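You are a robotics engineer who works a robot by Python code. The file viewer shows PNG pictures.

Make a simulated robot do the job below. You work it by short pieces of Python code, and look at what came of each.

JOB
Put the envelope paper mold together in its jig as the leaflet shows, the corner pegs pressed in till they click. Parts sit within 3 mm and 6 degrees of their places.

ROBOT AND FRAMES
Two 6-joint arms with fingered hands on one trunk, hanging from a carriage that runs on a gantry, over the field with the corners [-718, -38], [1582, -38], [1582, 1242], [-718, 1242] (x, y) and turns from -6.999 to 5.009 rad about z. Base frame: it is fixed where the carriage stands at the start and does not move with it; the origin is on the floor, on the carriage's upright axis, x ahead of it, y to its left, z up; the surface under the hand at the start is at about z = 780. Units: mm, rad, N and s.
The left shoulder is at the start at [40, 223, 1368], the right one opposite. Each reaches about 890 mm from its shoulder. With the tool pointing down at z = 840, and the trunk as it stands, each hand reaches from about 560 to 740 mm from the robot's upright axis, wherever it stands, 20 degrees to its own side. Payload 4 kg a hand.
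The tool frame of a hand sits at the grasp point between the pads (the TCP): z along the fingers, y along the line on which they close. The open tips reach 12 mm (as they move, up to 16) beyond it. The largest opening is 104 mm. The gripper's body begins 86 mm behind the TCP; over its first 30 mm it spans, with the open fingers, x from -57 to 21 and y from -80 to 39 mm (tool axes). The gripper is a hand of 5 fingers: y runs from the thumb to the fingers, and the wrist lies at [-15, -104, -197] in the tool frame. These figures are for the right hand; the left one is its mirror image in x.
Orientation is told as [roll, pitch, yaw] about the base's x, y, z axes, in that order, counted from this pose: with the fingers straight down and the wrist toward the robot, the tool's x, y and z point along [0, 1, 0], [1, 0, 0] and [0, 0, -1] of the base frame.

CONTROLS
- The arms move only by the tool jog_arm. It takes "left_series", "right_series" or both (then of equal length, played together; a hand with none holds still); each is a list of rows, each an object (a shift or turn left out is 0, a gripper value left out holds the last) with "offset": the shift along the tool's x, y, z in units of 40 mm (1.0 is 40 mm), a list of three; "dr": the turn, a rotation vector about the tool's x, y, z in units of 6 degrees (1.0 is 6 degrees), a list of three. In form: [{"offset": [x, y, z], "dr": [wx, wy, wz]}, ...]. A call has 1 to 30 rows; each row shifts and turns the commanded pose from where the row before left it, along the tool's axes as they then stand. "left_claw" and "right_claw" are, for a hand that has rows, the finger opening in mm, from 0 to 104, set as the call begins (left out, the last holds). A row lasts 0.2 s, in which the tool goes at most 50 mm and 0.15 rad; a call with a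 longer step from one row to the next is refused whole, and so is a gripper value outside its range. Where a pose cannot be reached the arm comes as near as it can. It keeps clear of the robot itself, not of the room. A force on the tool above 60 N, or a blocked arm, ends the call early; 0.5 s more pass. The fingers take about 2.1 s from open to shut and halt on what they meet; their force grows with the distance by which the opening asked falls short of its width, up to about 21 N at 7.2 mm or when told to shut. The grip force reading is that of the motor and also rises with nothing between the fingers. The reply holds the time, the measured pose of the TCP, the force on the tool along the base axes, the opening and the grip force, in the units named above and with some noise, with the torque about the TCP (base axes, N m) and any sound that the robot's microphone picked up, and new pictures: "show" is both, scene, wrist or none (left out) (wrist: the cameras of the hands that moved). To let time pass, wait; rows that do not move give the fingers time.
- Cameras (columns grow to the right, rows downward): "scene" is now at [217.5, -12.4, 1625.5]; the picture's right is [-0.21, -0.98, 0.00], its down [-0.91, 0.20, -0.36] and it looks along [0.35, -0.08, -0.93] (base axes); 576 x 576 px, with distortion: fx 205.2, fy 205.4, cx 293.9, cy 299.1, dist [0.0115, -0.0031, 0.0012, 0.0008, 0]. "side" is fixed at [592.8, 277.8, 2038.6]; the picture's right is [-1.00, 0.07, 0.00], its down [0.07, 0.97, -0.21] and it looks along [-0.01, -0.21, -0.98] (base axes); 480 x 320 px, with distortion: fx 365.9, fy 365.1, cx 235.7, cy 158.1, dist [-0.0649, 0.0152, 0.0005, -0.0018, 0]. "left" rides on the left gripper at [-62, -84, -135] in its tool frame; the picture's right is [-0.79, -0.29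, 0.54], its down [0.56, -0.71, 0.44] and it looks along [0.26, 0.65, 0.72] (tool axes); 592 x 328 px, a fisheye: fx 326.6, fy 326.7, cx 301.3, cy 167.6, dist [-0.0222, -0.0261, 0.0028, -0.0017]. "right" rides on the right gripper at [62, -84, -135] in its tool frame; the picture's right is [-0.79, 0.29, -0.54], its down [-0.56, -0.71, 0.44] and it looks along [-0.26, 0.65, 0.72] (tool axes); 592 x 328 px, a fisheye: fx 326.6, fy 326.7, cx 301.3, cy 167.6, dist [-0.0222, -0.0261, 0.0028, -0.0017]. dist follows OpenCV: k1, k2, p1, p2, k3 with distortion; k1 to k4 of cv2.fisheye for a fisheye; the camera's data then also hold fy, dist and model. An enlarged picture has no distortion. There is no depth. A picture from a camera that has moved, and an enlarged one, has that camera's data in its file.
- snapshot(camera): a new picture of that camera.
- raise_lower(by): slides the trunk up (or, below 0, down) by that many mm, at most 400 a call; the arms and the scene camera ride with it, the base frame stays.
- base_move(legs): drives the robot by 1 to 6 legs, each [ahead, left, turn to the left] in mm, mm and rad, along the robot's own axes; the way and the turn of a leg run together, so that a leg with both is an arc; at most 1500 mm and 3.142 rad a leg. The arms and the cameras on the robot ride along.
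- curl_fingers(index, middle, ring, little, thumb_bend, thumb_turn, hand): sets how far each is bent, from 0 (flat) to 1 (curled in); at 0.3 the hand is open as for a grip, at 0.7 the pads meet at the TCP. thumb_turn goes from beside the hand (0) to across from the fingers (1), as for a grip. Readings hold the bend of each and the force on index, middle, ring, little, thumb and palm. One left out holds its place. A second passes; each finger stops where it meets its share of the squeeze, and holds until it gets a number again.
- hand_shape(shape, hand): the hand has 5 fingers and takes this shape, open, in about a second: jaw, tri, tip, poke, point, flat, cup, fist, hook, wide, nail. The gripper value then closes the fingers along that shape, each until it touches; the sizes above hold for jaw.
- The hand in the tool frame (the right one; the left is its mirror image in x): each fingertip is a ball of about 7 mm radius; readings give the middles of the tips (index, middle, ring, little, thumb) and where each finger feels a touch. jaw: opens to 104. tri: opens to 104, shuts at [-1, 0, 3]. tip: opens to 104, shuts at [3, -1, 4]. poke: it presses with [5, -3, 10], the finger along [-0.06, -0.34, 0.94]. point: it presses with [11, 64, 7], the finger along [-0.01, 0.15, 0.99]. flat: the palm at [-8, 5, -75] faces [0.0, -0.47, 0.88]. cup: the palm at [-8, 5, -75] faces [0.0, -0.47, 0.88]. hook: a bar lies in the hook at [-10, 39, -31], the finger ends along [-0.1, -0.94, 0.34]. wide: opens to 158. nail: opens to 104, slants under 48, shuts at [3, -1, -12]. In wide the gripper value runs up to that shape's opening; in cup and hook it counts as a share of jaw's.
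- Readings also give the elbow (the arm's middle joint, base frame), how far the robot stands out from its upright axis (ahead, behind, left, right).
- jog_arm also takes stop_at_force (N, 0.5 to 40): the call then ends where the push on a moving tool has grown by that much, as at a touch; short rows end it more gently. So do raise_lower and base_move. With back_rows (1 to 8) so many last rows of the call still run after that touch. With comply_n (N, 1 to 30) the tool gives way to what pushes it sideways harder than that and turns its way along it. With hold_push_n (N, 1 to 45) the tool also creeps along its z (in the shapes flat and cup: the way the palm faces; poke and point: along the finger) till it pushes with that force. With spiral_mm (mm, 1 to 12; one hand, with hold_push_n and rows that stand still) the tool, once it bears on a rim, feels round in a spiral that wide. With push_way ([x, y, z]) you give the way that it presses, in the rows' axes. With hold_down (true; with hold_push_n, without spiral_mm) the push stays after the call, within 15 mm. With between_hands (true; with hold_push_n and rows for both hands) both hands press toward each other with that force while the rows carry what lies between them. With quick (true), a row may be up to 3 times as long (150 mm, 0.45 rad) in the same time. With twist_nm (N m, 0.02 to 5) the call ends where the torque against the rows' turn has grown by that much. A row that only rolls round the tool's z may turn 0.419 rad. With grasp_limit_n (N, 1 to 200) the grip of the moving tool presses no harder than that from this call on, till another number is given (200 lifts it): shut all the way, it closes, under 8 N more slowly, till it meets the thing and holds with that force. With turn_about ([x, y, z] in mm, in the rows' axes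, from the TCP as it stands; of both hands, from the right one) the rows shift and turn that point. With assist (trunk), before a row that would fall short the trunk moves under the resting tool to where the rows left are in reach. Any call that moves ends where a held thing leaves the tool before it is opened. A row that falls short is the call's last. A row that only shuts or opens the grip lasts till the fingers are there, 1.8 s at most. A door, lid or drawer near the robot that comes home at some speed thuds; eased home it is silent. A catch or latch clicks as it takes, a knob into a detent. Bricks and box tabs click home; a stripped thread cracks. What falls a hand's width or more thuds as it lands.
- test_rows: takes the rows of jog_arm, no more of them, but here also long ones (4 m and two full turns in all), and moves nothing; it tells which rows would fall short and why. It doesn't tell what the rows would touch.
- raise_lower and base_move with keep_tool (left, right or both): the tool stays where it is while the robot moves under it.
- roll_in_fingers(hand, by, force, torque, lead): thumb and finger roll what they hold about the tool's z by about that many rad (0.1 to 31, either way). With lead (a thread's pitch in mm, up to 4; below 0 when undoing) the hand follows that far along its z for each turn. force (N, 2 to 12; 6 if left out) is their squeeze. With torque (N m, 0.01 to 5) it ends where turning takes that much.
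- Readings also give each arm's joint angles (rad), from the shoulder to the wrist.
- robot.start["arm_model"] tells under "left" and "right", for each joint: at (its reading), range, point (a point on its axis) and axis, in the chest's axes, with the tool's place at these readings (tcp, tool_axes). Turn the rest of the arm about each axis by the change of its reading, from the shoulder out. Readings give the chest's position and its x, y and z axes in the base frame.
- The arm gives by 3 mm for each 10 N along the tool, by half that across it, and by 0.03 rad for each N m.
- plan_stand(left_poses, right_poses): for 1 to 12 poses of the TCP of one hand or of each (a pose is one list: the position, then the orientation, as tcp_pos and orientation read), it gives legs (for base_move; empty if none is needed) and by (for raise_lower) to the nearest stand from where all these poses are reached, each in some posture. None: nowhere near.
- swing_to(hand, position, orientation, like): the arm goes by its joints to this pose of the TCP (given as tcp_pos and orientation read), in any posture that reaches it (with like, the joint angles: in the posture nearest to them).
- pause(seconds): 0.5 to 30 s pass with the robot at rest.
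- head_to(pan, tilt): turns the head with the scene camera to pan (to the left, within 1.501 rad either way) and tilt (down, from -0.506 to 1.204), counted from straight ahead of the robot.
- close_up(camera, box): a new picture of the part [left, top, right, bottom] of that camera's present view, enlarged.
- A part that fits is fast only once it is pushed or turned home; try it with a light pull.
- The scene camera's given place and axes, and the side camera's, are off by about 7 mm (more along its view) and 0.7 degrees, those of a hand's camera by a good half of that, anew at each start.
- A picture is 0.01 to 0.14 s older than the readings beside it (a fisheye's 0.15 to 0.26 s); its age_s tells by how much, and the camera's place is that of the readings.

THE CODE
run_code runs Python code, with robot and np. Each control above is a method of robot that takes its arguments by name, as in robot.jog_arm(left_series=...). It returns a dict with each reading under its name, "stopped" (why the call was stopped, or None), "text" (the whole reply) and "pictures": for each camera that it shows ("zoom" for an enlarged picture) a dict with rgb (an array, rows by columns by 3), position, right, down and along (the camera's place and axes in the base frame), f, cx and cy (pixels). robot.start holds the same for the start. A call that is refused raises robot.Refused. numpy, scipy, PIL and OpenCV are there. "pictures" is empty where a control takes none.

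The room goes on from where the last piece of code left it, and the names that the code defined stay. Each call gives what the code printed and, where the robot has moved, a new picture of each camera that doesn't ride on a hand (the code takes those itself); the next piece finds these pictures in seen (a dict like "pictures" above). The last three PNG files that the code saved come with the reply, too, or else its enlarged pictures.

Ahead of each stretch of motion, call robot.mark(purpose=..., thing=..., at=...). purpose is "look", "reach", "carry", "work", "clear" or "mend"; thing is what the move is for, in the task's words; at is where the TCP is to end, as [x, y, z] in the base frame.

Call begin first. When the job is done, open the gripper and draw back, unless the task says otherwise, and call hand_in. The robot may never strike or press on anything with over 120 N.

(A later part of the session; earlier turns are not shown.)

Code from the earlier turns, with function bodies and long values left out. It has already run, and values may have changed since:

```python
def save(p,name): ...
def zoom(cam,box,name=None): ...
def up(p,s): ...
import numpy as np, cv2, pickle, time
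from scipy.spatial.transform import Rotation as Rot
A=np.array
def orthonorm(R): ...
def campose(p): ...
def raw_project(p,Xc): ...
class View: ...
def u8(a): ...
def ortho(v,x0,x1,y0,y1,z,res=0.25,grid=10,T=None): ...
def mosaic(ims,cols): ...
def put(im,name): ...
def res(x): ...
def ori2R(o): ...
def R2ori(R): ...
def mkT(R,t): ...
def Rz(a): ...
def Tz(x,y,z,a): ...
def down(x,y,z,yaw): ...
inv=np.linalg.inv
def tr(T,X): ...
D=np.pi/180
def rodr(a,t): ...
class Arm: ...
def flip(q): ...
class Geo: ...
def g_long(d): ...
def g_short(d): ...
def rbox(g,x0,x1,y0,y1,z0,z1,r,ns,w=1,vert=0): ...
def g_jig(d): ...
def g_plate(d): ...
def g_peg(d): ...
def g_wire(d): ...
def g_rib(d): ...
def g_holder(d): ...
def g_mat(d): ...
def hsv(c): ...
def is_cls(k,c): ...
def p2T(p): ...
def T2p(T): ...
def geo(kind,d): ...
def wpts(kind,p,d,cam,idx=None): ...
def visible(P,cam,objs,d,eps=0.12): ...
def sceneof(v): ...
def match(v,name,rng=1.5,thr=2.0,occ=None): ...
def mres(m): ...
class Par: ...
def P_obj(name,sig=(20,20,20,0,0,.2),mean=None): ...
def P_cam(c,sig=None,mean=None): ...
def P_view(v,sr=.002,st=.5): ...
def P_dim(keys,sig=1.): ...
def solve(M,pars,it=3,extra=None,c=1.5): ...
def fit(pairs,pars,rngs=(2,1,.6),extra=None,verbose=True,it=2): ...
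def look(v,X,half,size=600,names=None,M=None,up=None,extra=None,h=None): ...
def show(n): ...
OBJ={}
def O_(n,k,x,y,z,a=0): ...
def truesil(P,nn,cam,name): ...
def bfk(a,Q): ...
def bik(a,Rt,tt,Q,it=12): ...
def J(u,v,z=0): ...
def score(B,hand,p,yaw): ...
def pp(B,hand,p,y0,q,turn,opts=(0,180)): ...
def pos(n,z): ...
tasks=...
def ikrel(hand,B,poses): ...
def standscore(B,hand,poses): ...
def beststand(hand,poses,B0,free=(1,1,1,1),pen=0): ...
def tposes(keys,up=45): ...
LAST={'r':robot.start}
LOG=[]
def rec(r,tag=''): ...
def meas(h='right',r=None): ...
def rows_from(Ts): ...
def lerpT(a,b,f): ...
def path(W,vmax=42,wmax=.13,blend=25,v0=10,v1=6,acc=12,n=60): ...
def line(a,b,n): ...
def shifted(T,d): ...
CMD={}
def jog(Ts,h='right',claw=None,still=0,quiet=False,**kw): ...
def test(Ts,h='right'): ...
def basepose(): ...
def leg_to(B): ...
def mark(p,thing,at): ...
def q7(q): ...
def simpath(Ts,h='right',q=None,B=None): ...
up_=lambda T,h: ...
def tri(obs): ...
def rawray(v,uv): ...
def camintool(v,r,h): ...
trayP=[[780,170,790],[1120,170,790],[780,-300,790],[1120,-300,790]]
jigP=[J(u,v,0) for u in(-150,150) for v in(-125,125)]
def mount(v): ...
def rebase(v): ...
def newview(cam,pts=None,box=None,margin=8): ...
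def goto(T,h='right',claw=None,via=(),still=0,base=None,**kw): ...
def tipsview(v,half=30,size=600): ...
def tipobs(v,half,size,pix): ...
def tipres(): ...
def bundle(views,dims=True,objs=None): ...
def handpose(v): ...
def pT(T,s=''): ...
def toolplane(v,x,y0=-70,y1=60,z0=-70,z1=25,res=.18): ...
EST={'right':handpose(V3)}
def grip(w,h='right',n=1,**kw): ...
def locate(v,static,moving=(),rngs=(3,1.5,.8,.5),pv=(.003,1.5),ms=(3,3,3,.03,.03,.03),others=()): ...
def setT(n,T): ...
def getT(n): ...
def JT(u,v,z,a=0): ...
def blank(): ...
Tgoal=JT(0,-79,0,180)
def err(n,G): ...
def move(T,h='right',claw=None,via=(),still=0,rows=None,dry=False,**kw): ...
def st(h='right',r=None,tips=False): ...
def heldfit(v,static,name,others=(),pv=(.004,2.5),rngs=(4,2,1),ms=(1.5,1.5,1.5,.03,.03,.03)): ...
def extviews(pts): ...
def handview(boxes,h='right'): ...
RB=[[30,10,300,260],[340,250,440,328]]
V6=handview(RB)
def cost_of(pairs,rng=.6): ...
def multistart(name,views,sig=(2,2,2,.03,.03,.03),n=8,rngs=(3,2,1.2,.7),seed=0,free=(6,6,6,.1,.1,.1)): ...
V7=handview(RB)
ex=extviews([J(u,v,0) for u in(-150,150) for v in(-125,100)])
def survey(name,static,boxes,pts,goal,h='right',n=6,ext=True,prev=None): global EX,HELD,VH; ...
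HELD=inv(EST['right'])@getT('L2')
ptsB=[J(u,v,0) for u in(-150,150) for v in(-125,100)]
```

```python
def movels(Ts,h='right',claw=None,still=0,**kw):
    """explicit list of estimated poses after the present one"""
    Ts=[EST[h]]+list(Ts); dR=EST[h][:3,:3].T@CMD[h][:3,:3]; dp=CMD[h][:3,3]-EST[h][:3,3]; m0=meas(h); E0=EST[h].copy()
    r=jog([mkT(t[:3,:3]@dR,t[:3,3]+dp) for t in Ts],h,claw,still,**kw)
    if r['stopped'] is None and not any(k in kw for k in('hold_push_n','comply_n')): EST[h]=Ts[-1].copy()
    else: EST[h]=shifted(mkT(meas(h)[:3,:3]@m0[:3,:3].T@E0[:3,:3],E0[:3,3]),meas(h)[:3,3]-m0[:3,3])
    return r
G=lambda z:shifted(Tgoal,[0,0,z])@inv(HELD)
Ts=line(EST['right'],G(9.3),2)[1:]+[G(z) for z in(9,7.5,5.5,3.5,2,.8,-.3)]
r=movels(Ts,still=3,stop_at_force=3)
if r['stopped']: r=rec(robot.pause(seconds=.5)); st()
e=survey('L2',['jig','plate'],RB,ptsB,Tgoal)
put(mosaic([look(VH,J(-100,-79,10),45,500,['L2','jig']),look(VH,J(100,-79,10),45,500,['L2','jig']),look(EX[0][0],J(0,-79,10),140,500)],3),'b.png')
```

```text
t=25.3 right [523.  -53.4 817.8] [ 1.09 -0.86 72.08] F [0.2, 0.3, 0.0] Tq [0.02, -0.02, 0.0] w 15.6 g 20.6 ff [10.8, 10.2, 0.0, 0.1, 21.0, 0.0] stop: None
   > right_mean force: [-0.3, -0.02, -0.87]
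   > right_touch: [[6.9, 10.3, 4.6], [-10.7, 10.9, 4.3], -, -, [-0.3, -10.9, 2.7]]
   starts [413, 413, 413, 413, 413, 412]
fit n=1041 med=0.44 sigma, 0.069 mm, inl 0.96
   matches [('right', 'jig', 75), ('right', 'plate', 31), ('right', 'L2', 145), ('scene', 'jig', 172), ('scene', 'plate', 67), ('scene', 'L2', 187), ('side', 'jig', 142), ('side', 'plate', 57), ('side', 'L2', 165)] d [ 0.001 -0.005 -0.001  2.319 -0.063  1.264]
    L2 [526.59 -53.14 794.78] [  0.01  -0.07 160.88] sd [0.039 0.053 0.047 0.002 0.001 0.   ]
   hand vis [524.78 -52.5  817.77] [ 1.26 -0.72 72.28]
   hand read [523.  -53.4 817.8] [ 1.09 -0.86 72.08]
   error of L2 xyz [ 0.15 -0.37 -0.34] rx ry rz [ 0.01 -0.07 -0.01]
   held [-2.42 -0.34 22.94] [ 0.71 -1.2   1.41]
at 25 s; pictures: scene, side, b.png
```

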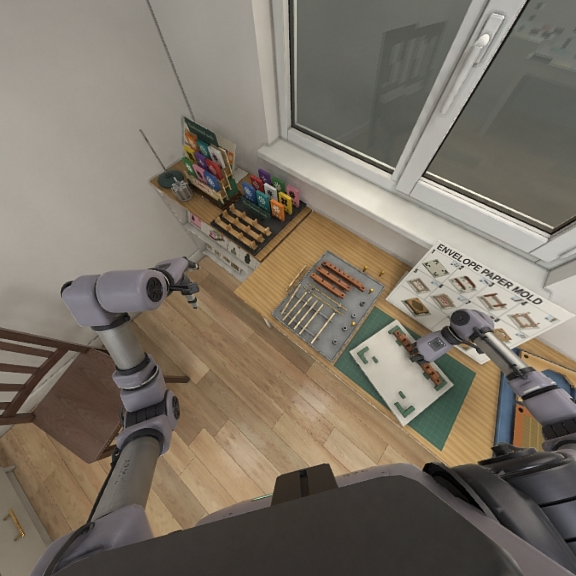

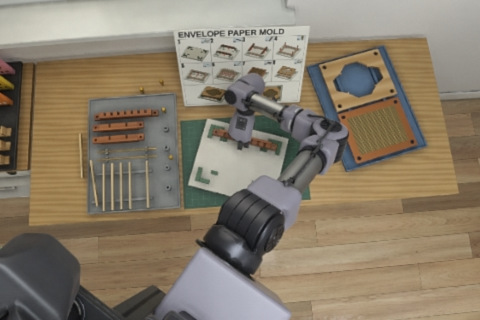

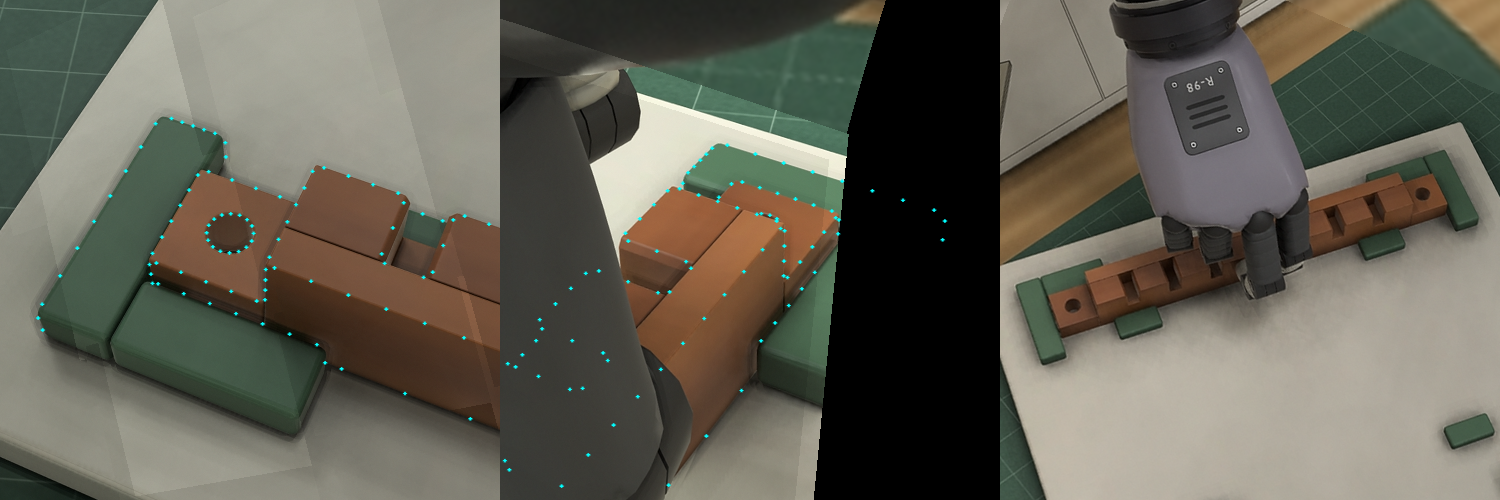

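```python
VS=[VH]; VH.objs=['jig','plate']   # settled hand views kept for calibration
r=movels([shifted(EST['right'],[0,0,-1.3])],still=1)
mark('clear','first long rail',up_(EST['right'],60))
r=grip(30)
setT('L2',JT(0,-79,-1,180))
def standscore(B,hand,poses):
    Q,ok,sv,mg=ikrel(hand,B,poses); q2lim=np.interp(Q[:,0],[-.4,0,.6],[-.14,-.21,-.3]); mg=np.minimum(mg,(Q[:,1]-q2lim)*1.5)
    s=np.minimum(mg/.25,sv/.13); s=np.where(ok,s,-1); return -np.log(np.exp(-8*np.minimum(s,1.5)).sum())/8
TJ=getT('jig'); aj=OBJ['jig'][1][5]/D
tasks.update({'LA':(pos('L1',809),-90,J(0,79,22),aj),'S+':(pos('S1',809),-90,J(104,0,22),aj-90),'S-':(pos('S2',809),-90,J(-104,0,22),aj+90)})
def report(hand,B,poses):
    Q,ok,sv,mg=ikrel(hand,B,poses)
    for i in range(len(poses)):
        if i%4<2: print('    ',A(poses[i]).round(),Q[i].round(2),ok[i],sv[i].round(2),mg[i].round(2))
for keys in(['LA'],['LA','S+'],['LA','S+','S-'],['S-'],['S+','S-']):
    best=max([beststand('right',tposes(keys,50),B0,free=(1,1,1,f),pen=.01) for B0,f in(([730,480,-42,1368],0),([850,520,-60,1368],0),([800,450,-45,1450],1))],key=lambda t:t[1])
    print(keys,best); report('right',best[0],tposes(keys,50))
blank()
```

```text
t=25.8 right [522.9 -53.5 817.4] [ 1.09 -0.92 72.08] F [0.4, -0.8, 1.9] Tq [0.03, -0.01, 0.0] w 15.6 g 20.7 ff [11.0, 10.5, 0.0, 0.1, 21.2, 0.0] stop: None
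   > right_touch: [[7.1, 10.6, 4.0], [-10.1, 10.3, 3.8], -, -, [0.0, -10.6, 3.4]]
t=27.3 right [523.3 -52.6 817.1] [ 1.09 -0.86 72.08] F [-0.4, -1.0, -0.2] Tq [0.03, 0.0, 0.0] w 31.8 g 0.0 ff [0.1, 0.1, 0.0, 0.1, 0.0, 0.0] stop: None
   > right_mean force: [-0.06, -0.09, 1.05]
   tips [[7.6, 21.5, 3.6], [-10.0, 22.1, 3.8], [-25.7, -6.3, -55.8], [-42.1, -9.0, -62.8], [0.6, -23.6, 3.2]] chest [668.3, 453.6, 1368.0]
['LA'] (array([ 722.29 ,  497.199,  -44.828, 1380.8  ]), np.float64(1.248864391002727))
     [ 943. -179.  809.  -90.] [ 0.6  -0.02  0.6  -0.65 -0.82  1.16] True 0.19 0.38
     [ 578.   96.  817. -109.] [-0.76  0.11  1.98 -0.6  -1.05  1.47] True 0.37 0.39
['LA', 'S+'] (array([1133.908,  524.711,  -78.079, 1395.83 ]), np.float64(0.9725430089090821))
     [ 943. -179.  809.  -90.] [ 0.63  0.07  0.56 -0.11 -0.56  0.26] True 0.16 0.47
     [ 578.   96.  817. -109.] [-0.48  0.82  1.4   0.32 -0.43  0.85] True 0.2 0.67
     [968. -89. 809. -90.] [ 0.26 -0.    1.16 -0.18 -0.79  0.29] True 0.35 0.4
     [ 651.  -13.  817. -199.] [ 0.45  0.36  0.71 -0.28 -1.42  1.99] True 0.21 0.59
['LA', 'S+', 'S-'] (array([ 798.341,  446.447,  -42.515, 1491.391]), np.float64(0.2916261336732598))
     [ 943. -179.  809.  -90.] [ 0.39  0.05  0.51 -0.81 -0.58  1.44] True 0.14 0.45
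     [ 578.   96.  817. -109.] [-0.83  0.16  1.5  -0.89 -0.68  2.01] True 0.24 0.32
     [968. -89. 809. -90.] [ 0.19 -0.09  0.81 -0.89 -0.73  1.43] True 0.23 0.31
     [ 651.  -13.  817. -199.] [-0.15  0.22  1.28 -0.05 -1.72  2.71] True 0.4 0.28
     [ 968. -134.  809.  -90.] [ 0.31 -0.03  0.64 -0.86 -0.67  1.45] True 0.19 0.37
     [454.  55. 817. -19.] [-0.85  0.83  1.11  2.71 -0.62 -2.26] True 0.26 0.15
['S-'] (array([ 898.41 ,  591.206,  -59.76 , 1368.   ]), np.float64(0.9596424953641463))
     [ 968. -134.  809.  -90.] [ 0.65 -0.02  0.56 -0.52 -0.71  0.84] True 0.17 0.38
     [454.  55. 817. -19.] [-0.34  1.11  0.97  2.14 -1.02 -1.74] True 0.16 0.72
['S+', 'S-'] (array([ 798.341,  446.447,  -42.515, 1491.391]), np.float64(0.2935913510965861))
     [968. -89. 809. -90.] [ 0.19 -0.09  0.81 -0.89 -0.73  1.43] True 0.23 0.31
     [ 651.  -13.  817. -199.] [-0.15  0.22  1.28 -0.05 -1.72  2.71] True 0.4 0.28
     [ 968. -134.  809.  -90.] [ 0.31 -0.03  0.64 -0.86 -0.67  1.45] True 0.19 0.37
     [454.  55. 817. -19.] [-0.85  0.83  1.11  2.71 -0.62 -2.26] True 0.26 0.15
at 27 s; pictures: scene, side, z.png
```

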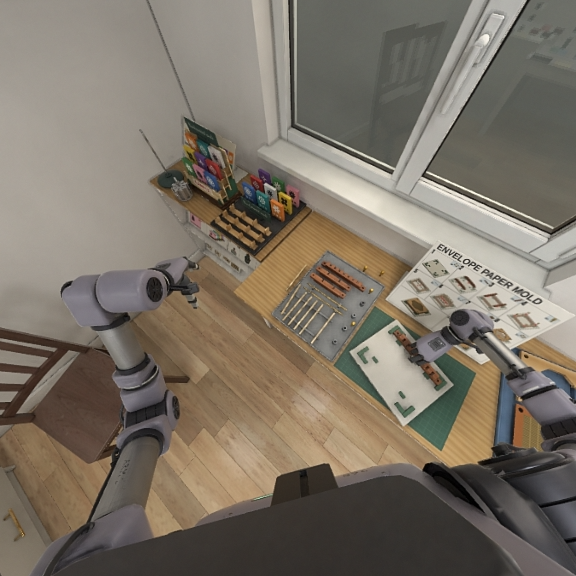

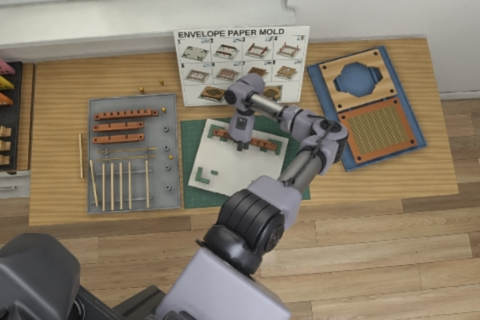

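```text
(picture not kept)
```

```python
for keys in(['LA','S-'],['LA','S+'],['S+','W'],['S+','W','R1','R6','R7']):
    best=max([beststand('right',tposes(keys,50),B0,free=(1,1,1,0),pen=.01) for B0 in([800,540,-50,1368],[900,560,-60,1368],[1050,530,-72,1368])],key=lambda t:t[1])
    print(keys,best); report('right',best[0],tposes(keys,50))
blank()
```

```text
['LA', 'S-'] (array([ 932.88 ,  556.667,  -64.808, 1368.   ]), np.float64(0.9186118092651214))
     [ 943. -179.  809.  -90.] [ 0.69 -0.01  0.51 -0.45 -0.65  0.73] True 0.15 0.39
     [ 578.   96.  817. -109.] [-0.7   0.7   1.82 -0.15 -0.82  1.4 ] True 0.31 0.46
     [ 968. -134.  809.  -90.] [ 0.53 -0.08  0.79 -0.49 -0.78  0.72] True 0.25 0.32
     [454.  55. 817. -19.] [-0.26  1.08  0.96  2.05 -1.09 -1.77] True 0.16 0.82
['LA', 'S+'] (array([1181.682,  515.691,  -84.232, 1368.   ]), np.float64(1.1190035355554941))
     [ 943. -179.  809.  -90.] [ 0.66  0.04  0.64 -0.03 -0.66  0.1 ] True 0.2 0.45
     [ 578.   96.  817. -109.] [-0.34  0.87  1.38  0.59 -0.51  0.52] True 0.21 0.81
     [968. -89. 809. -90.] [ 0.29 -0.02  1.23 -0.1  -0.88  0.14] True 0.39 0.39
     [ 651.  -13.  817. -199.] [ 0.56  0.34  0.62 -0.35 -1.38  1.89] True 0.18 0.58
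['S+', 'W'] (array([1144.876,  546.994,  -77.139, 1368.   ]), np.float64(1.1946591436208127))
     [968. -89. 809. -90.] [ 0.3   0.04  1.2  -0.12 -0.87  0.27] True 0.39 0.44
     [ 651.  -13.  817. -199.] [ 0.5   0.4   0.69 -0.26 -1.45  1.95] True 0.2 0.56
     [944. -20. 800. -90.] [ 0.07  0.07  1.46 -0.09 -0.91  0.28] True 0.41 0.47
     [ 560.   49.  812. -109.] [-0.25  0.85  1.24  0.6  -0.51  0.53] True 0.2 0.9
['S+', 'W', 'R1', 'R6', 'R7'] (array([ 991.94 ,  555.826,  -67.209, 1368.   ]), np.float64(0.29797244438489057))
     [968. -89. 809. -90.] [ 0.32 -0.07  1.14 -0.4  -0.88  0.56] True 0.35 0.33
     [ 651.  -13.  817. -199.] [ 0.28  0.34  1.09 -0.21 -1.76  2.14] True 0.33 0.25
     [944. -20. 800. -90.] [ 0.09 -0.1   1.41 -0.41 -0.92  0.53] True 0.37 0.3
     [ 560.   49.  812. -109.] [-0.58  0.82  1.6   0.06 -0.65  1.28] True 0.28 0.58
     [870.  78. 805.   0.] [-0.06  0.38  1.69  0.97 -1.36 -1.18] True 0.43 0.65
     [482.  44. 819. -19.] [ 0.11  0.99  0.63  1.78 -1.31 -1.88] True 0.07 0.59
     [1054.   60.  805.    8.] [ 0.25 -0.08  1.4   0.54 -1.47 -1.3 ] True 0.43 0.32
     [596.   5. 819. -19.] [-0.04  0.93  1.13  1.66 -1.12 -1.46] True 0.21 0.89
     [1106.  -45.  790.    4.] [ 0.76 -0.07  0.53  0.62 -1.11 -1.43] True 0.09 0.33
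     [619.  -3. 819. -19.] [-0.02  0.89  1.18  1.6  -1.11 -1.4 ] True 0.22 0.9
at 27 s; pictures: z.png
```

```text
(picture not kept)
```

```python
keys=['LA','S+','S-']
best=max([beststand('right',tposes(keys,35),B0,free=(1,1,1,0)) for B0 in([970,555,-66,1368],[990,530,-70,1368])],key=lambda t:t[1])
print(keys,best); report('right',best[0],tposes(keys,35)); B2=best[0]
Q,ok,sv,mg=ikrel('right',B2,tposes(keys,35)); print(sv.round(2),mg.round(2))
blank()
```

```text
['LA', 'S+', 'S-'] (array([ 961.171,  562.611,  -67.703, 1368.   ]), np.float64(0.47917713051192923))
     [ 943. -179.  809.  -90.] [ 0.75 -0.01  0.4  -0.45 -0.58  0.7 ] True 0.11 0.36
     [ 578.   96.  817. -109.] [-0.64  0.72  1.77 -0.07 -0.78  1.32] True 0.31 0.51
     [968. -89. 809. -90.] [ 0.39 -0.12  1.02 -0.48 -0.85  0.62] True 0.31 0.28
     [ 651.  -13.  817. -199.] [ 0.34  0.27  1.04 -0.28 -1.76  2.15] True 0.32 0.25
     [ 968. -134.  809.  -90.] [ 0.55 -0.08  0.76 -0.46 -0.75  0.66] True 0.24 0.32
     [454.  55. 817. -19.] [ 0.06  0.99  0.69  1.8  -1.29 -1.85] True 0.09 0.65
[0.11 0.31 0.22 0.22 0.31 0.32 0.36 0.36 0.24 0.09 0.31 0.14] [0.36 0.51 0.39 0.41 0.28 0.25 0.27 0.13 0.32 0.65 0.31 0.8 ]
at 27 s; pictures: z.png
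```

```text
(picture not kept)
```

```python
p=OBJ['L1'][1]
Tpk=down(p[0]+1.75,p[1]-.4,809.2,p[5]-90*D); Tpre=up_(Tpk,22)
E=EST['right']; via=[up_(E,65),down(790,-75,885,-35*D),up_(Tpre,40)]
if move(Tpre,via=via,dry=True,blend=[30,120,30],wmax=.145):
    mark('reach','second long rail',Tpk)
    r=move(Tpre,via=via,blend=[30,120,30],wmax=.145,v1=4,still=3)
    VH=handview([[30,60,330,328]]); M=locate(VH,['L1','S1','S2'],rngs=(4,2,1,.5),pv=(.003,2)); VH.objs=['L1','S1','S2']; VS.append(VH)
    EX=extviews(ptsB)
    for w,pw in EX: fit([(w,k) for k in('jig','plate')],P_view(w,*pw),rngs=(3,2,1),verbose=False)
    fit([(w,'L2') for w,_ in EX],P_obj('L2',(1,1,1,.01,.01,.01))); err('L2',Tgoal)
    put(mosaic([look(VH,tr(handpose(VH),[40,0,20]),70,500,['L1','S2']),look(EX[0][0],J(0,-79,10),140,500)],2),'b.png')
```

```text
sim ok True min margin 0.35 min sv 0.132 max step 0.24 end [ 0.5  -0.05  0.89 -0.64 -1.05  1.13] sv end 0.30
26 rows: every row is in reach
t=33.3 right [ 944.4 -179.2  834.6] [ -0.34   0.29 -89.95] F [-0.1, 0.3, -0.2] Tq [-0.02, 0.01, -0.02] w 31.5 g 0.0 ff [0.0, 0.1, 0.0, 0.0, 0.1, 0.0] stop: None
   > right_mean force: [-0.06, 0.01, -0.41]
fit n=156 med=0.69 sigma, 0.047 mm, inl 1.00
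   matches [('right', 'L1', 3), ('right', 'S1', 58), ('right', 'S2', 95)] d [ 0.006 -0.002  0.002 -0.143  1.185  2.51 ]
   hand vis [ 944.06 -180.65  832.24] [ -0.08   0.06 -89.79]
   hand read [ 944.4 -179.2  834.6] [ -0.34   0.29 -89.95]
fit n=453 med=0.37 sigma, 0.097 mm, inl 0.98
   error of L2 xyz [ 0.25 -0.26 -0.79] rx ry rz [-0.34 -0.12 -0.11]
at 33 s; pictures: scene, side, b.png
```

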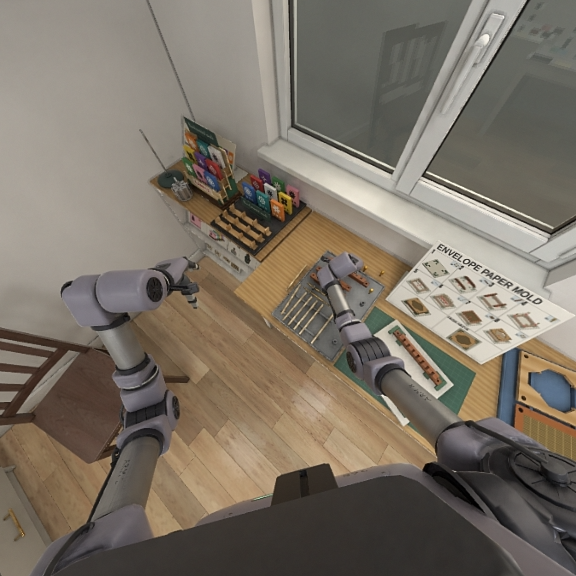

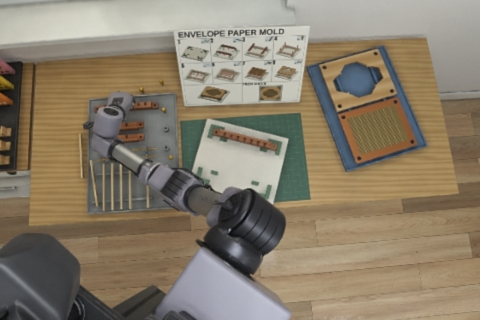

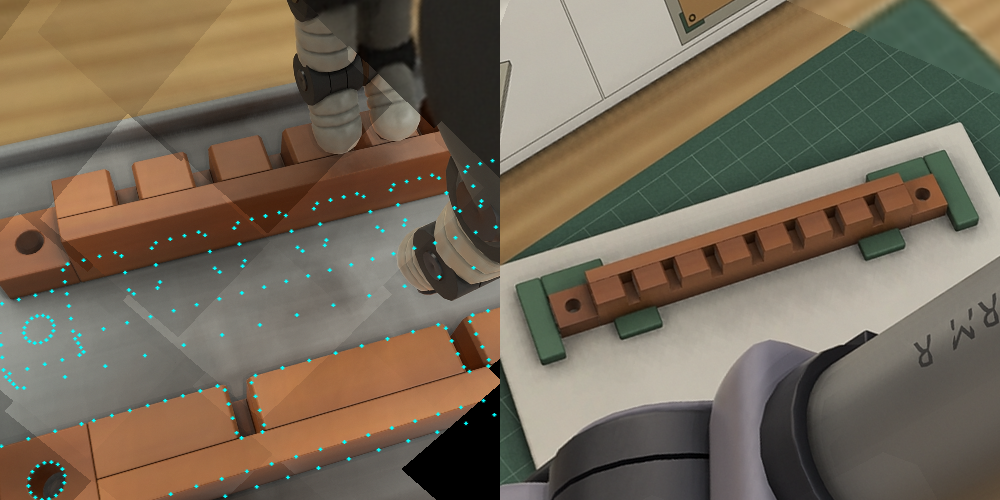

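```python
EX=extviews(trayP)
for w,pw in EX: fit([(w,k) for k in('R1','R2','R3','R4','R5','R6','S1','S2','h1','h2','h3','h4','W1','W2')],P_view(w,*pw),rngs=(3,2,1))
put(mosaic([ortho(w,760,1130,-320,180,812,res=.55,grid=50) for w,_ in EX],2),'a.png')
put(up(VH.raw,1.6),'b.png')
print(LOG[-1][1]['text'])
```

```text
fit n=874 med=0.28 sigma, 0.075 mm, inl 0.86
fit n=800 med=0.36 sigma, 0.084 mm, inl 0.88
time_s: 33.3
left_tcp_pos: [1207.9, 292.8, 1111.6]
left_orientation: [0.001, 0.0, -0.684]
left_force: [0.1, -0.4, -0.4]
left_mean force: [0.17, 0.12, -0.12]
left_wrist_torque: [0.04, -0.01, 0.0]
left_grip_width: 103.4
left_gripper_force: 0.1
left_shape: jaw
left_bend: [0.3, 0.3, 0.3, 0.3, 0.3, 0.98]
left_finger forces: [0.1, 0.1, 0.0, 0.0, 0.1, 0.0]
left_fingertips: [[-11.4, 58.3, 3.5], [9.9, 59.2, 3.5], [30.4, 58.9, 0.0], [55.5, 55.1, -18.0], [0.0, -59.4, 1.5]]
left_joint angles: [0.463, 0.314, 0.0, 2.046, -2.822, 1.84, -2.995]
left_elbow: [1042.6, 572.8, 1090.2]
right_tcp_pos: [944.4, -179.2, 834.6]
right_orientation: [-0.006, 0.005, -1.57]
right_force: [-0.1, 0.3, -0.2]
right_mean force: [-0.06, 0.01, -0.41]
right_wrist_torque: [-0.02, 0.01, -0.02]
right_grip_width: 31.5
right_gripper_force: 0.0
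right_shape: tri
right_bend: [0.58, 0.59, 0.95, 0.96, 0.57, 1.0]
right_finger forces: [0.0, 0.1, 0.0, 0.0, 0.1, 0.0]
right_fingertips: [[7.6, 21.5, 3.6], [-10.0, 22.1, 3.8], [-25.9, -6.8, -54.5], [-41.8, -9.3, -62.3], [0.6, -23.6, 3.2]]
right_joint angles: [0.501, -0.054, 0.0, 0.892, -0.634, -1.054, 1.126]
right_elbow: [716.3, 146.4, 1084.6]
right joints allow a turn about the tool's z of: [0.698, -1.92]
trunk travel left (down, up): [-621.0, 179.0]
robot x, y, heading: [667.8, 450.5, -0.681]
stands out: [659.0, 94.0, 392.0, 374.0]
chest position: [668.3, 453.6, 1368.0]
chest axes: [[0.775, -0.6319, 0.0], [0.6319, 0.775, 0.0], [0.0, 0.0, 1.0]]
head pan, tilt: [-0.211, 1.201]
at 33 s; pictures: a.png, b.png
```

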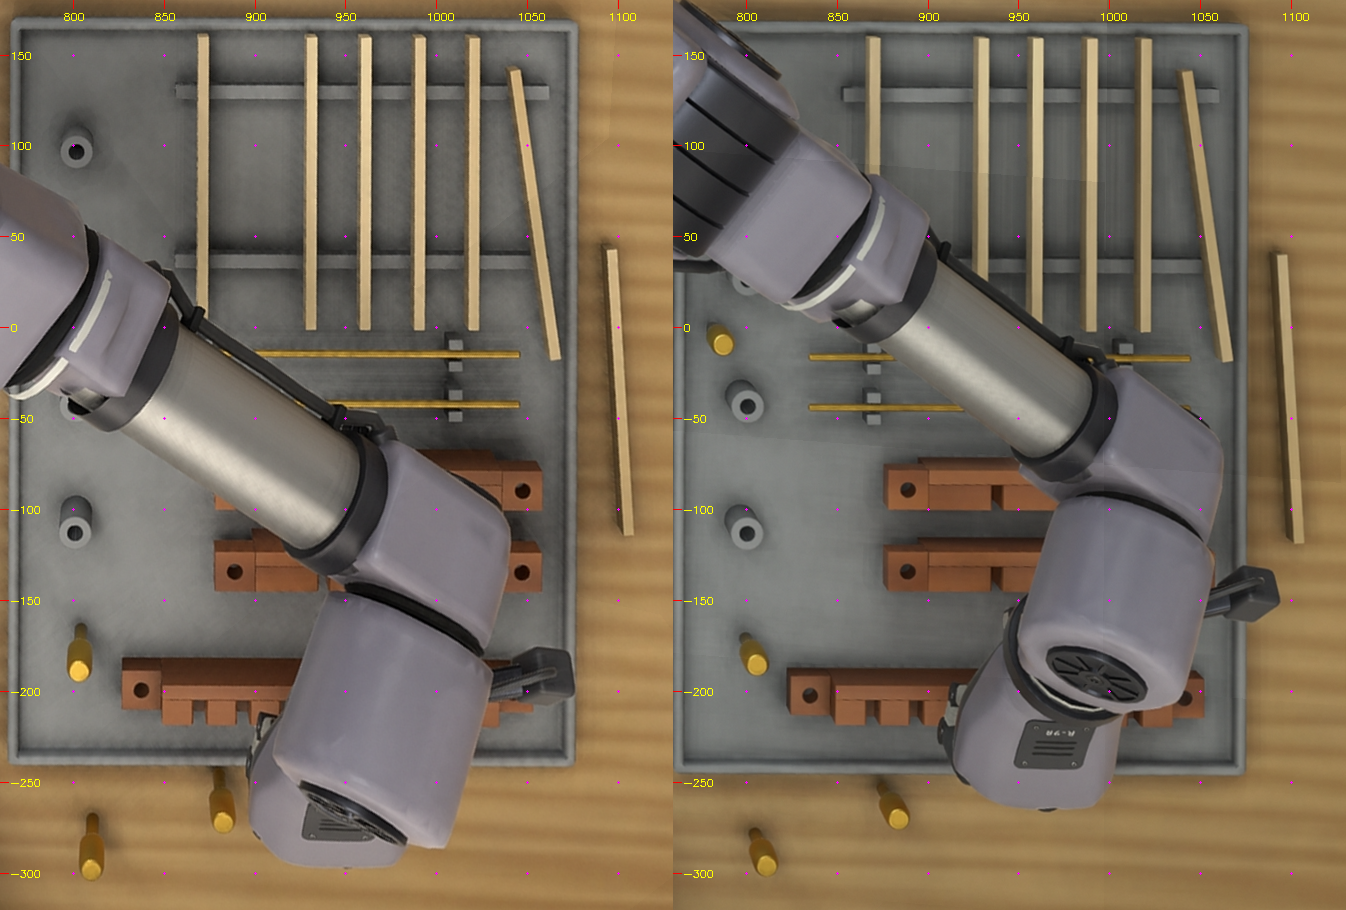

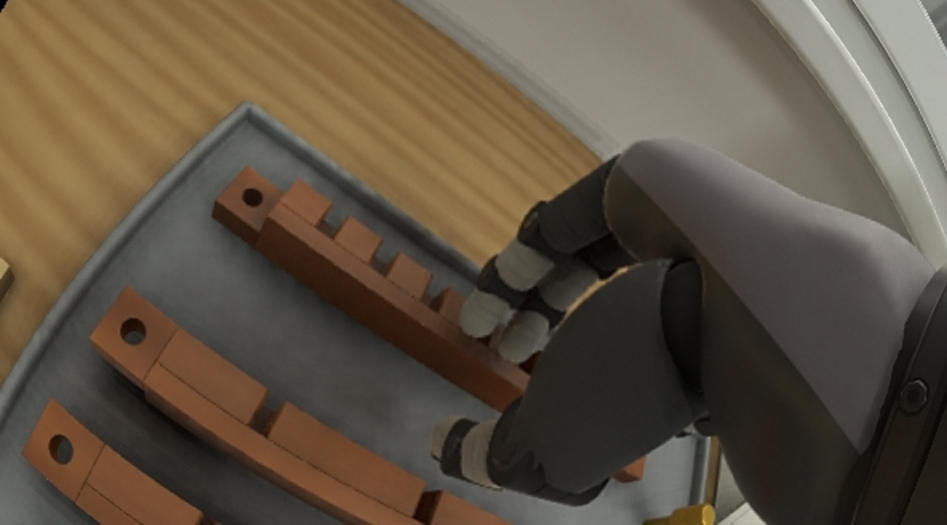

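```python
OBJ['L1'][1][1]-=26.5
multistart('L1',[VH]+[w for w,_ in EX],sig=(1.5,1.5,0,0,0,.005),free=(6,6,.3,0,0,.1))
M=locate(VH,['S1','S2'],['L1'],rngs=(1,.6),others=EX,ms=(3,3,.3,0,0,.03))
EST['right']=handpose(VH)
p=OBJ['L1'][1]
Tpk=down(p[0]+1.75,p[1]-.5,809,p[5]-90*D); Tpre=up_(Tpk,22)
mark('reach','second long rail',Tpk)
r=move(Tpre,still=3,vmax=14)
VH=handview([[30,60,330,328]]); M=locate(VH,['S1','S2'],['L1'],rngs=(3,2,1,.5),pv=(.003,2),ms=(1,1,.2,0,0,.01))
put(mosaic([look(VH,tr(handpose(VH),[40,0,20]),70,500,['L1','S2'])],1),'b.png')
```

```text
starts [307, 307, 307, 307, 307, 306, 153, 152]
fit n=844 med=0.37 sigma, 0.070 mm, inl 0.97
   matches [('right', 'S1', 58), ('right', 'S2', 94), ('right', 'L1', 120), ('scene', 'S1', 60), ('scene', 'S2', 102), ('scene', 'L1', 116), ('side', 'S1', 76), ('side', 'S2', 83), ('side', 'L1', 135)] d [ 0.004 -0.004  0.002  0.22   0.907  2.73 ]
    L1 [ 941.76 -208.02  786.67] [ 0.   0.  -0.4] sd [0.048 0.075 0.153 0.001]
   hand vis [ 943.98 -180.7   832.1 ] [ -0.03   0.23 -89.79]
   hand read [ 944.4 -179.2  834.6] [ -0.34   0.29 -89.95]
t=34.6 right [ 942.6 -207.4  830.9] [  0.    -0.17 -91.04] F [0.2, -0.4, -0.7] Tq [0.0, -0.02, 0.03] w 31.5 g 0.0 ff [0.0, 0.1, 0.1, 0.0, 0.0, 0.0] stop: None
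   > right_mean force: [0.07, -0.28, 0.03]
fit n=201 med=0.89 sigma, 0.057 mm, inl 0.99
   matches [('right', 'S1', 11), ('right', 'S2', 69), ('right', 'L1', 121)] d [-0.001 -0.001 -0.002 -0.208 -0.995  2.322]
    L1 [ 941.51 -208.1   786.71] [ 0.    0.   -0.37] sd [0.079 0.095 0.154 0.001]
   hand vis [ 942.69 -209.4   829.47] [ -0.06  -0.06 -90.94]
   hand read [ 942.6 -207.4  830.9] [  0.    -0.17 -91.04]
at 35 s; pictures: scene, side, b.png
```

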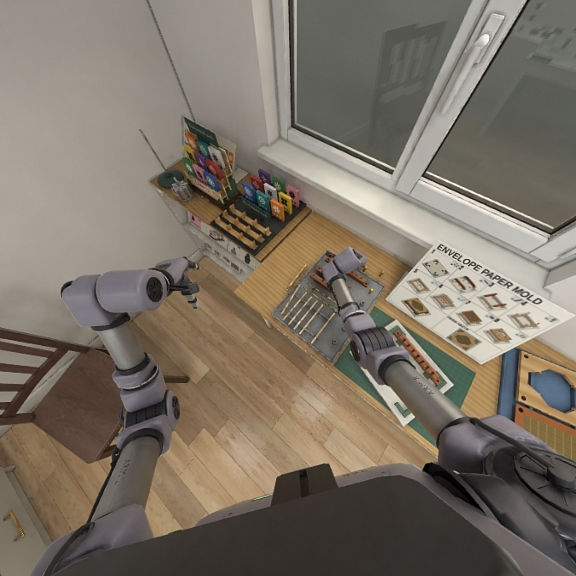

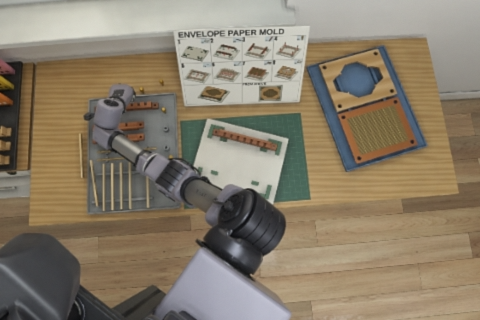

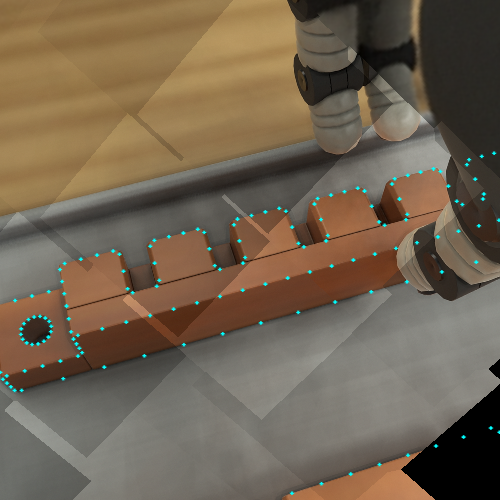

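```python
EST['right']=handpose(VH); p=OBJ['L1'][1]
Tpk=down(p[0]+1.75,p[1]-.5,808,p[5]-90*D)
r=move(Tpk,vmax=6,stop_at_force=4)
assert r['stopped'] is None
r=grip(0)
HELD=inv(EST['right'])@getT('L1')
def chestT(r=None):
    r=r or LAST['r']; return mkT(orthonorm(A(r['chest axes']).T),r['chest position'])
def drive(B,**kw):
    C0=chestT(); r=rec(robot.base_move(legs=[leg_to(B)],**kw),'drive'); X=chestT()@inv(C0)
    for h in CMD:
        if kw.get('keep_tool') in(h,'both'): CMD[h]=meas(h); continue
        CMD[h]=X@CMD[h]; EST[h]=X@EST[h]
    print('stand',basepose(),r['stopped']); st(); return r
Tgoal=JT(0,79,-.9)
mark('carry','second long rail',Tgoal@inv(HELD))
r=move(shifted(EST['right'],[0,30,72]),via=[up_(EST['right'],60)],blend=25,v0=6,v1=10)
B2=[952,556,-66.6,1368]
r=drive(B2)
Th=shifted(Tgoal,[0,0,15])@inv(HELD)
via=[up_(Th,50)]
move(Th,via=via,dry=True,blend=35); blank()
```

```text
t=36.0 right [ 943.1 -207.2  810. ] [ -0.11  -0.06 -90.41] F [-0.8, 0.2, 0.8] Tq [-0.01, 0.0, -0.01] w 31.5 g 0.1 ff [0.0, 0.0, 0.1, 0.0, 0.2, 0.0] stop: None
t=37.5 right [ 943.1 -207.   809.9] [ -0.11  -0.06 -90.3 ] F [-0.5, 0.0, -0.4] Tq [0.01, 0.0, -0.03] w 15.6 g 20.9 ff [10.4, 9.6, 0.0, 0.0, 20.2, 0.0] stop: None
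   > right_mean force: [0.12, -0.05, -0.07]
   > right_touch: [[7.0, 10.3, 4.0], [-10.0, 9.6, 3.7], -, -, [0.0, -12.3, 3.0]]
   tips [[6.9, 14.5, 3.8], [-9.7, 13.8, 4.2], [-26.1, -6.7, -61.2], [-42.3, -9.8, -65.8], [0.0, -17.3, 2.2]] chest [668.3, 453.6, 1368.0]
t=39.1 right [ 943.3 -177.3  881.8] [ -0.11  -0.11 -90.41] F [-1.1, -0.1, -0.7] Tq [0.02, 0.01, 0.02] w 15.1 g 21.1 ff [10.5, 9.4, 0.0, 0.0, 19.9, 0.0] stop: None
   > right_touch: [[7.0, 10.3, 4.0], [-10.5, 10.8, 4.2], -, -, [-0.6, -12.2, 2.7]]
stand [ 958.2    562.1    -66.747 1368.8  ] None
t=41.5 right [ 909.8 -125.   881.4] [  -0.11    0.   -117.97] F [-0.3, -0.4, -0.9] Tq [-0.01, -0.03, -0.01] w 15.1 g 21.0 ff [10.5, 9.4, 0.1, 0.1, 19.8, 0.1] stop: None
   > right_touch: [[6.5, 10.2, 4.2], [-10.2, 10.0, 4.3], -, -, [0.0, -11.4, 1.5]]
sim ok True min margin 0.31 min sv 0.152 max step 0.23 end [-0.7   0.78  1.83 -0.09 -0.8   1.41] sv end 0.27
15 rows: every row is in reach
at 41 s; pictures: scene, side, z.png
```

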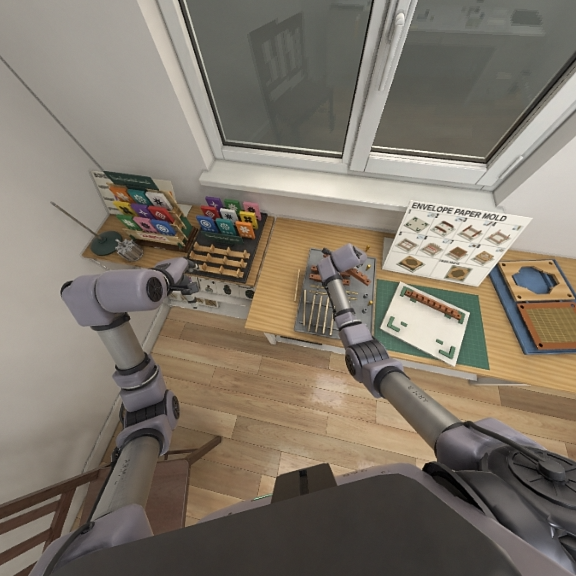

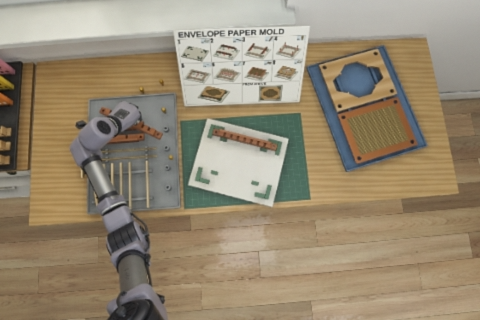

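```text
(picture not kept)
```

```python
plateP=[[-100,80,790],[270,80,790],[-60,-420,790],[270,-380,790]]
VP=newview('scene',pts=plateP); VP.cover_pts(robot,jigP)
fit([(VP,k) for k in('jig','plate','mat')],P_view(VP,.002,2),rngs=(3,2,1))
M=fit([(VP,'L2')],P_obj('L2',(1,1,1,.01,.01,.01))); err('L2',JT(0,-79,0,180))
put(mosaic([look(VP,[140,-50,800],110,700),look(VP,[150,-250,800],110,700)],2),'a.png')
r=move(Th,via=via,blend=35,v0=20,v1=3,still=3)
ptsA=[J(u,v,0) for u in(-150,150) for v in(-125,125)]
RA=[[0,10,300,300],[340,250,440,328]]
e=survey('L1',['jig','plate','L2'],RA,ptsA,Tgoal)
put(mosaic([look(VH,J(100,79,10),45,500,['L1','jig']),look(VH,J(-100,79,10),45,500,['L1','jig']),look(EX[0][0],J(0,79,10),140,500,['L1'])],3),'b.png')
```

```text
fit n=279 med=0.21 sigma, 0.046 mm, inl 0.99
fit n=226 med=0.25 sigma, 0.066 mm, inl 0.97
   error of L2 xyz [ 0.13 -0.48 -0.36] rx ry rz [0.   0.04 0.  ]
t=45.2 right [581.   96.9 830.9] [  -0.23    0.17 -109.15] F [-0.1, 0.1, -1.0] Tq [-0.01, -0.02, 0.0] w 15.0 g 20.9 ff [10.3, 9.3, 0.0, 0.0, 19.6, 0.1] stop: None
   > right_mean force: [0.14, -0.05, -0.8]
   > right_touch: [[6.6, 10.1, 4.5], [-10.3, 10.5, 3.3], -, -, [0.3, -12.2, 2.2]]
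   starts [335, 335, 335, 335, 334, 334]
fit n=1381 med=0.41 sigma, 0.080 mm, inl 0.95
   matches [('right', 'jig', 53), ('right', 'plate', 32), ('right', 'L2', 71), ('right', 'L1', 152), ('scene', 'jig', 61), ('scene', 'plate', 40), ('scene', 'L2', 228), ('scene', 'L1', 122), ('side', 'jig', 174), ('side', 'plate', 75), ('side', 'L2', 221), ('side', 'L1', 152)] d [ 0.003 -0.006  0.001 -0.464 -0.046 -0.675]
    L1 [581.17  98.82 807.25] [  1.08  -0.8  -19.68] sd [0.041 0.063 0.074 0.002 0.001 0.   ]
   hand vis [582.68  96.83 830.69] [   0.09    0.24 -108.95]
   hand read [581.   96.9 830.9] [  -0.23    0.17 -109.15]
   error of L1 xyz [ 1.68  3.82 13.03] rx ry rz [ 1.08 -0.8  -0.57]
   held [-2.12 -1.29 23.44] [0.83 0.73 0.72]
at 45 s; pictures: scene, side, a.png, b.png
```

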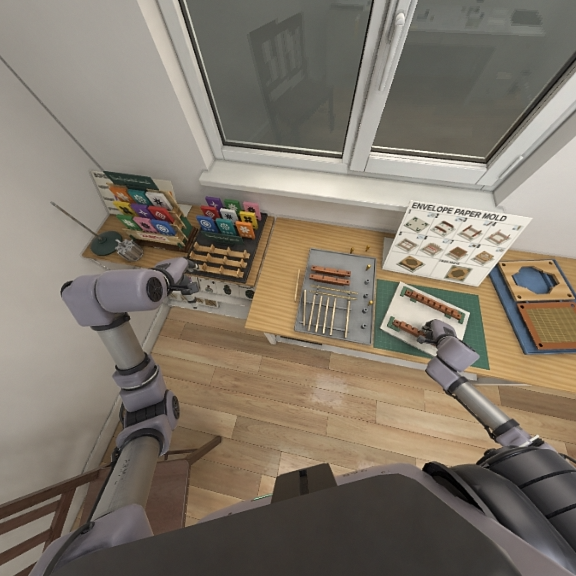

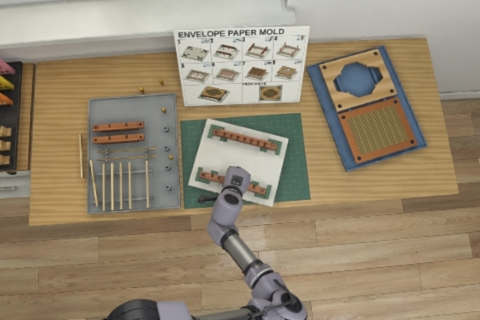

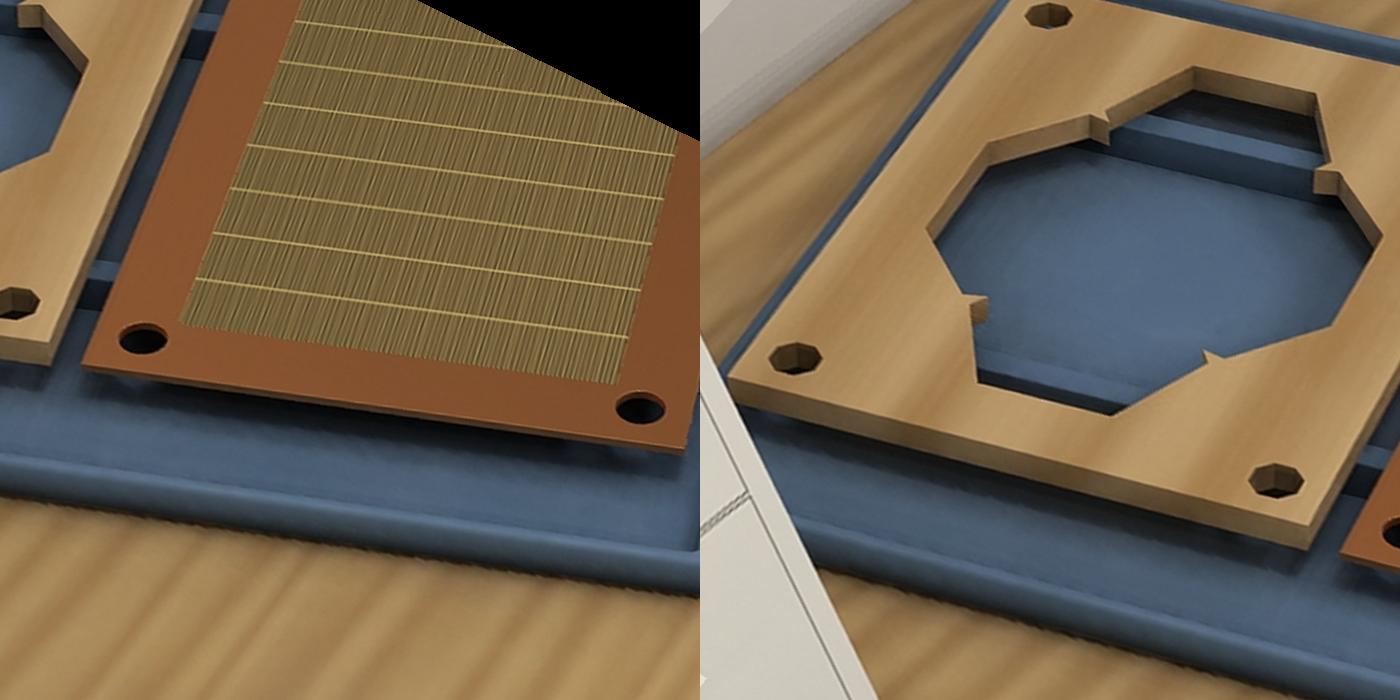

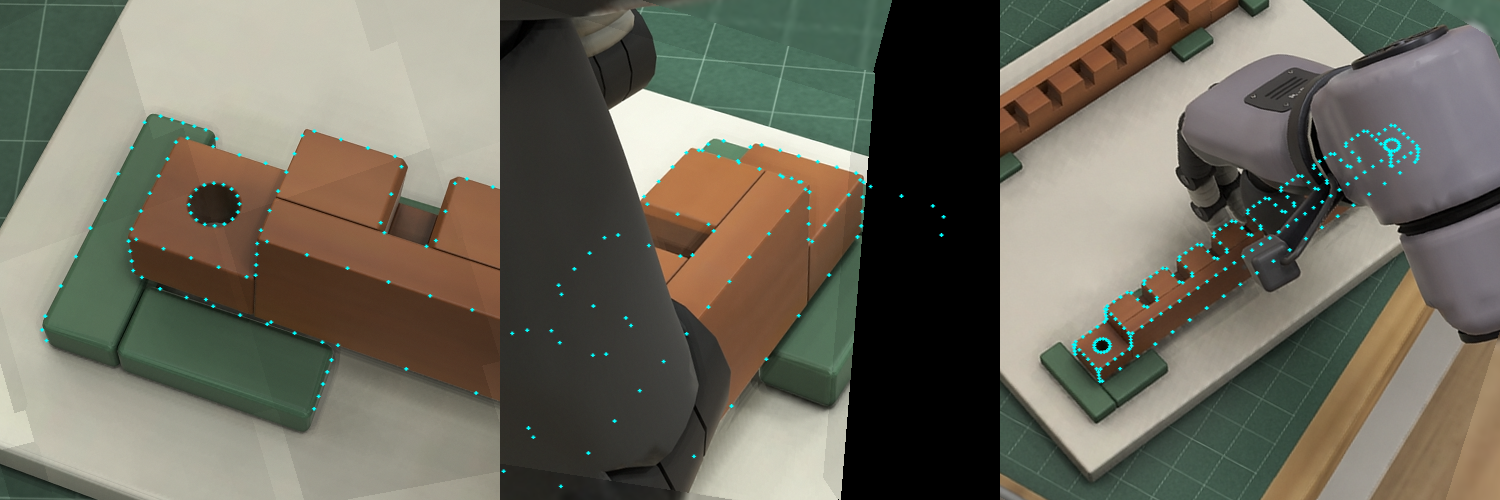

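```python
VH.objs=['jig','plate']; VS.append(VH)
G=lambda z:shifted(Tgoal,[0,0,z])@inv(HELD)
r=movels(line(EST['right'],G(12),2)[1:]+[G(11.2)],still=3)
e=survey('L1',['jig','plate','L2'],RA,ptsA,Tgoal,prev=VH)
if abs(e[0])<1.2 and abs(e[1])+abs(e[5])*115<1.8:
    r=movels([G(min(e[2],11))]+[G(z) for z in(9.5,7.5,5.5,3.5,1.8,.6,-.2)],still=3,stop_at_force=2.5)
    if r['stopped']: r=rec(robot.pause(seconds=.5)); st()
    e=survey('L1',['jig','plate','L2'],RA,ptsA,Tgoal,prev=VH)
put(mosaic([look(VH,J(100,79,10),45,500,['L1','jig']),look(VH,J(-100,79,10),45,500,['L1','jig']),look(EX[1][0],J(0,79,10),140,500)],3),'b.png')
```

```text
t=46.5 right [578.9  93.4 829.8] [  -0.74   -0.8  -108.63] F [0.3, 0.2, -0.9] Tq [0.0, -0.02, -0.01] w 15.2 g 21.2 ff [10.5, 9.3, 0.0, 0.0, 19.7, 0.0] stop: None
   > right_mean force: [-0.18, -0.36, -0.76]
   > right_touch: [[6.5, 9.3, 4.0], [-9.4, 10.1, 4.1], -, -, [0.0, -11.8, 3.0]]
   starts [333, 333, 333, 333, 333, 333]
fit n=1362 med=0.39 sigma, 0.074 mm, inl 0.96
   matches [('right', 'jig', 48), ('right', 'plate', 33), ('right', 'L2', 73), ('right', 'L1', 152), ('scene', 'jig', 60), ('scene', 'plate', 39), ('scene', 'L2', 227), ('scene', 'L1', 120), ('side', 'jig', 168), ('side', 'plate', 75), ('side', 'L2', 221), ('side', 'L1', 146)] d [ 0.001 -0.005  0.    -0.181  1.031 -0.398]
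    L1 [577.8   96.01 805.69] [  0.07  -0.21 -19.49] sd [0.043 0.062 0.07  0.002 0.001 0.   ]
   hand vis [579.63  94.31 829.13] [  -0.53   -0.7  -108.48]
   hand read [578.9  93.4 829.8] [  -0.74   -0.8  -108.63]
   error of L1 xyz [-0.59  0.06 11.47] rx ry rz [ 0.07 -0.21 -0.38]
   held [-2.06 -1.31 23.45] [0.77 0.73 1.01]
t=48.2 right [579.1  94.  823.5] [  -1.32   -1.15 -108.17] F [0.7, 0.7, -0.6] Tq [-0.02, -0.03, -0.02] w 15.2 g 21.0 ff [10.6, 9.4, 0.1, 0.0, 20.1, 0.1] stop: stopped in row 6 (right hand): the force on the tool changed by as much as was asked; the commanded pose now lies on the row's line, as far along as the tool got
   > right_touch: [[7.6, 10.7, 4.2], [-9.3, 9.2, 4.5], -, -, [-0.3, -12.2, 3.2]]
   > stopped in row 6 (right hand): the force on the tool changed by as much as was asked; the commanded pose now lies on the row's line, as far along as the tool got
t=48.7 right [579.2  93.1 823.4] [  -1.26   -1.03 -108.06] F [0.6, -0.8, -0.4] Tq [-0.01, -0.06, 0.0] w 15.2 g 21.5 ff [10.7, 8.9, 0.0, 0.1, 20.2, 0.0] stop: None
   > right_mean force: [0.26, 0.59, -0.27]
   > right_touch: [[7.1, 10.2, 3.8], [-10.0, 10.1, 3.9], -, -, [-0.1, -12.3, 3.3]]
   starts [259, 259, 259, 259, 259, 259]
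fit n=1349 med=0.51 sigma, 0.096 mm, inl 0.95
   matches [('right', 'jig', 53), ('right', 'plate', 31), ('right', 'L2', 70), ('right', 'L1', 144), ('scene', 'jig', 62), ('scene', 'plate', 39), ('scene', 'L2', 228), ('scene', 'L1', 120), ('side', 'jig', 163), ('side', 'plate', 75), ('side', 'L2', 222), ('side', 'L1', 142)] d [ 0.001 -0.006  0.002  0.824  0.44  -0.462]
    L1 [577.84  95.21 800.07] [ -0.38  -0.74 -19.1 ] sd [0.043 0.065 0.066 0.002 0.001 0.   ]
   hand vis [579.56  93.57 823.41] [  -0.92   -0.91 -107.97]
   hand read [579.2  93.1 823.4] [  -1.26   -1.03 -108.06]
   error of L1 xyz [-0.28 -0.67  5.85] rx ry rz [-0.38 -0.74  0.01]
   held [-1.76 -1.4  23.35] [0.53 1.65 1.13]
at 49 s; pictures: scene, side, b.png
```

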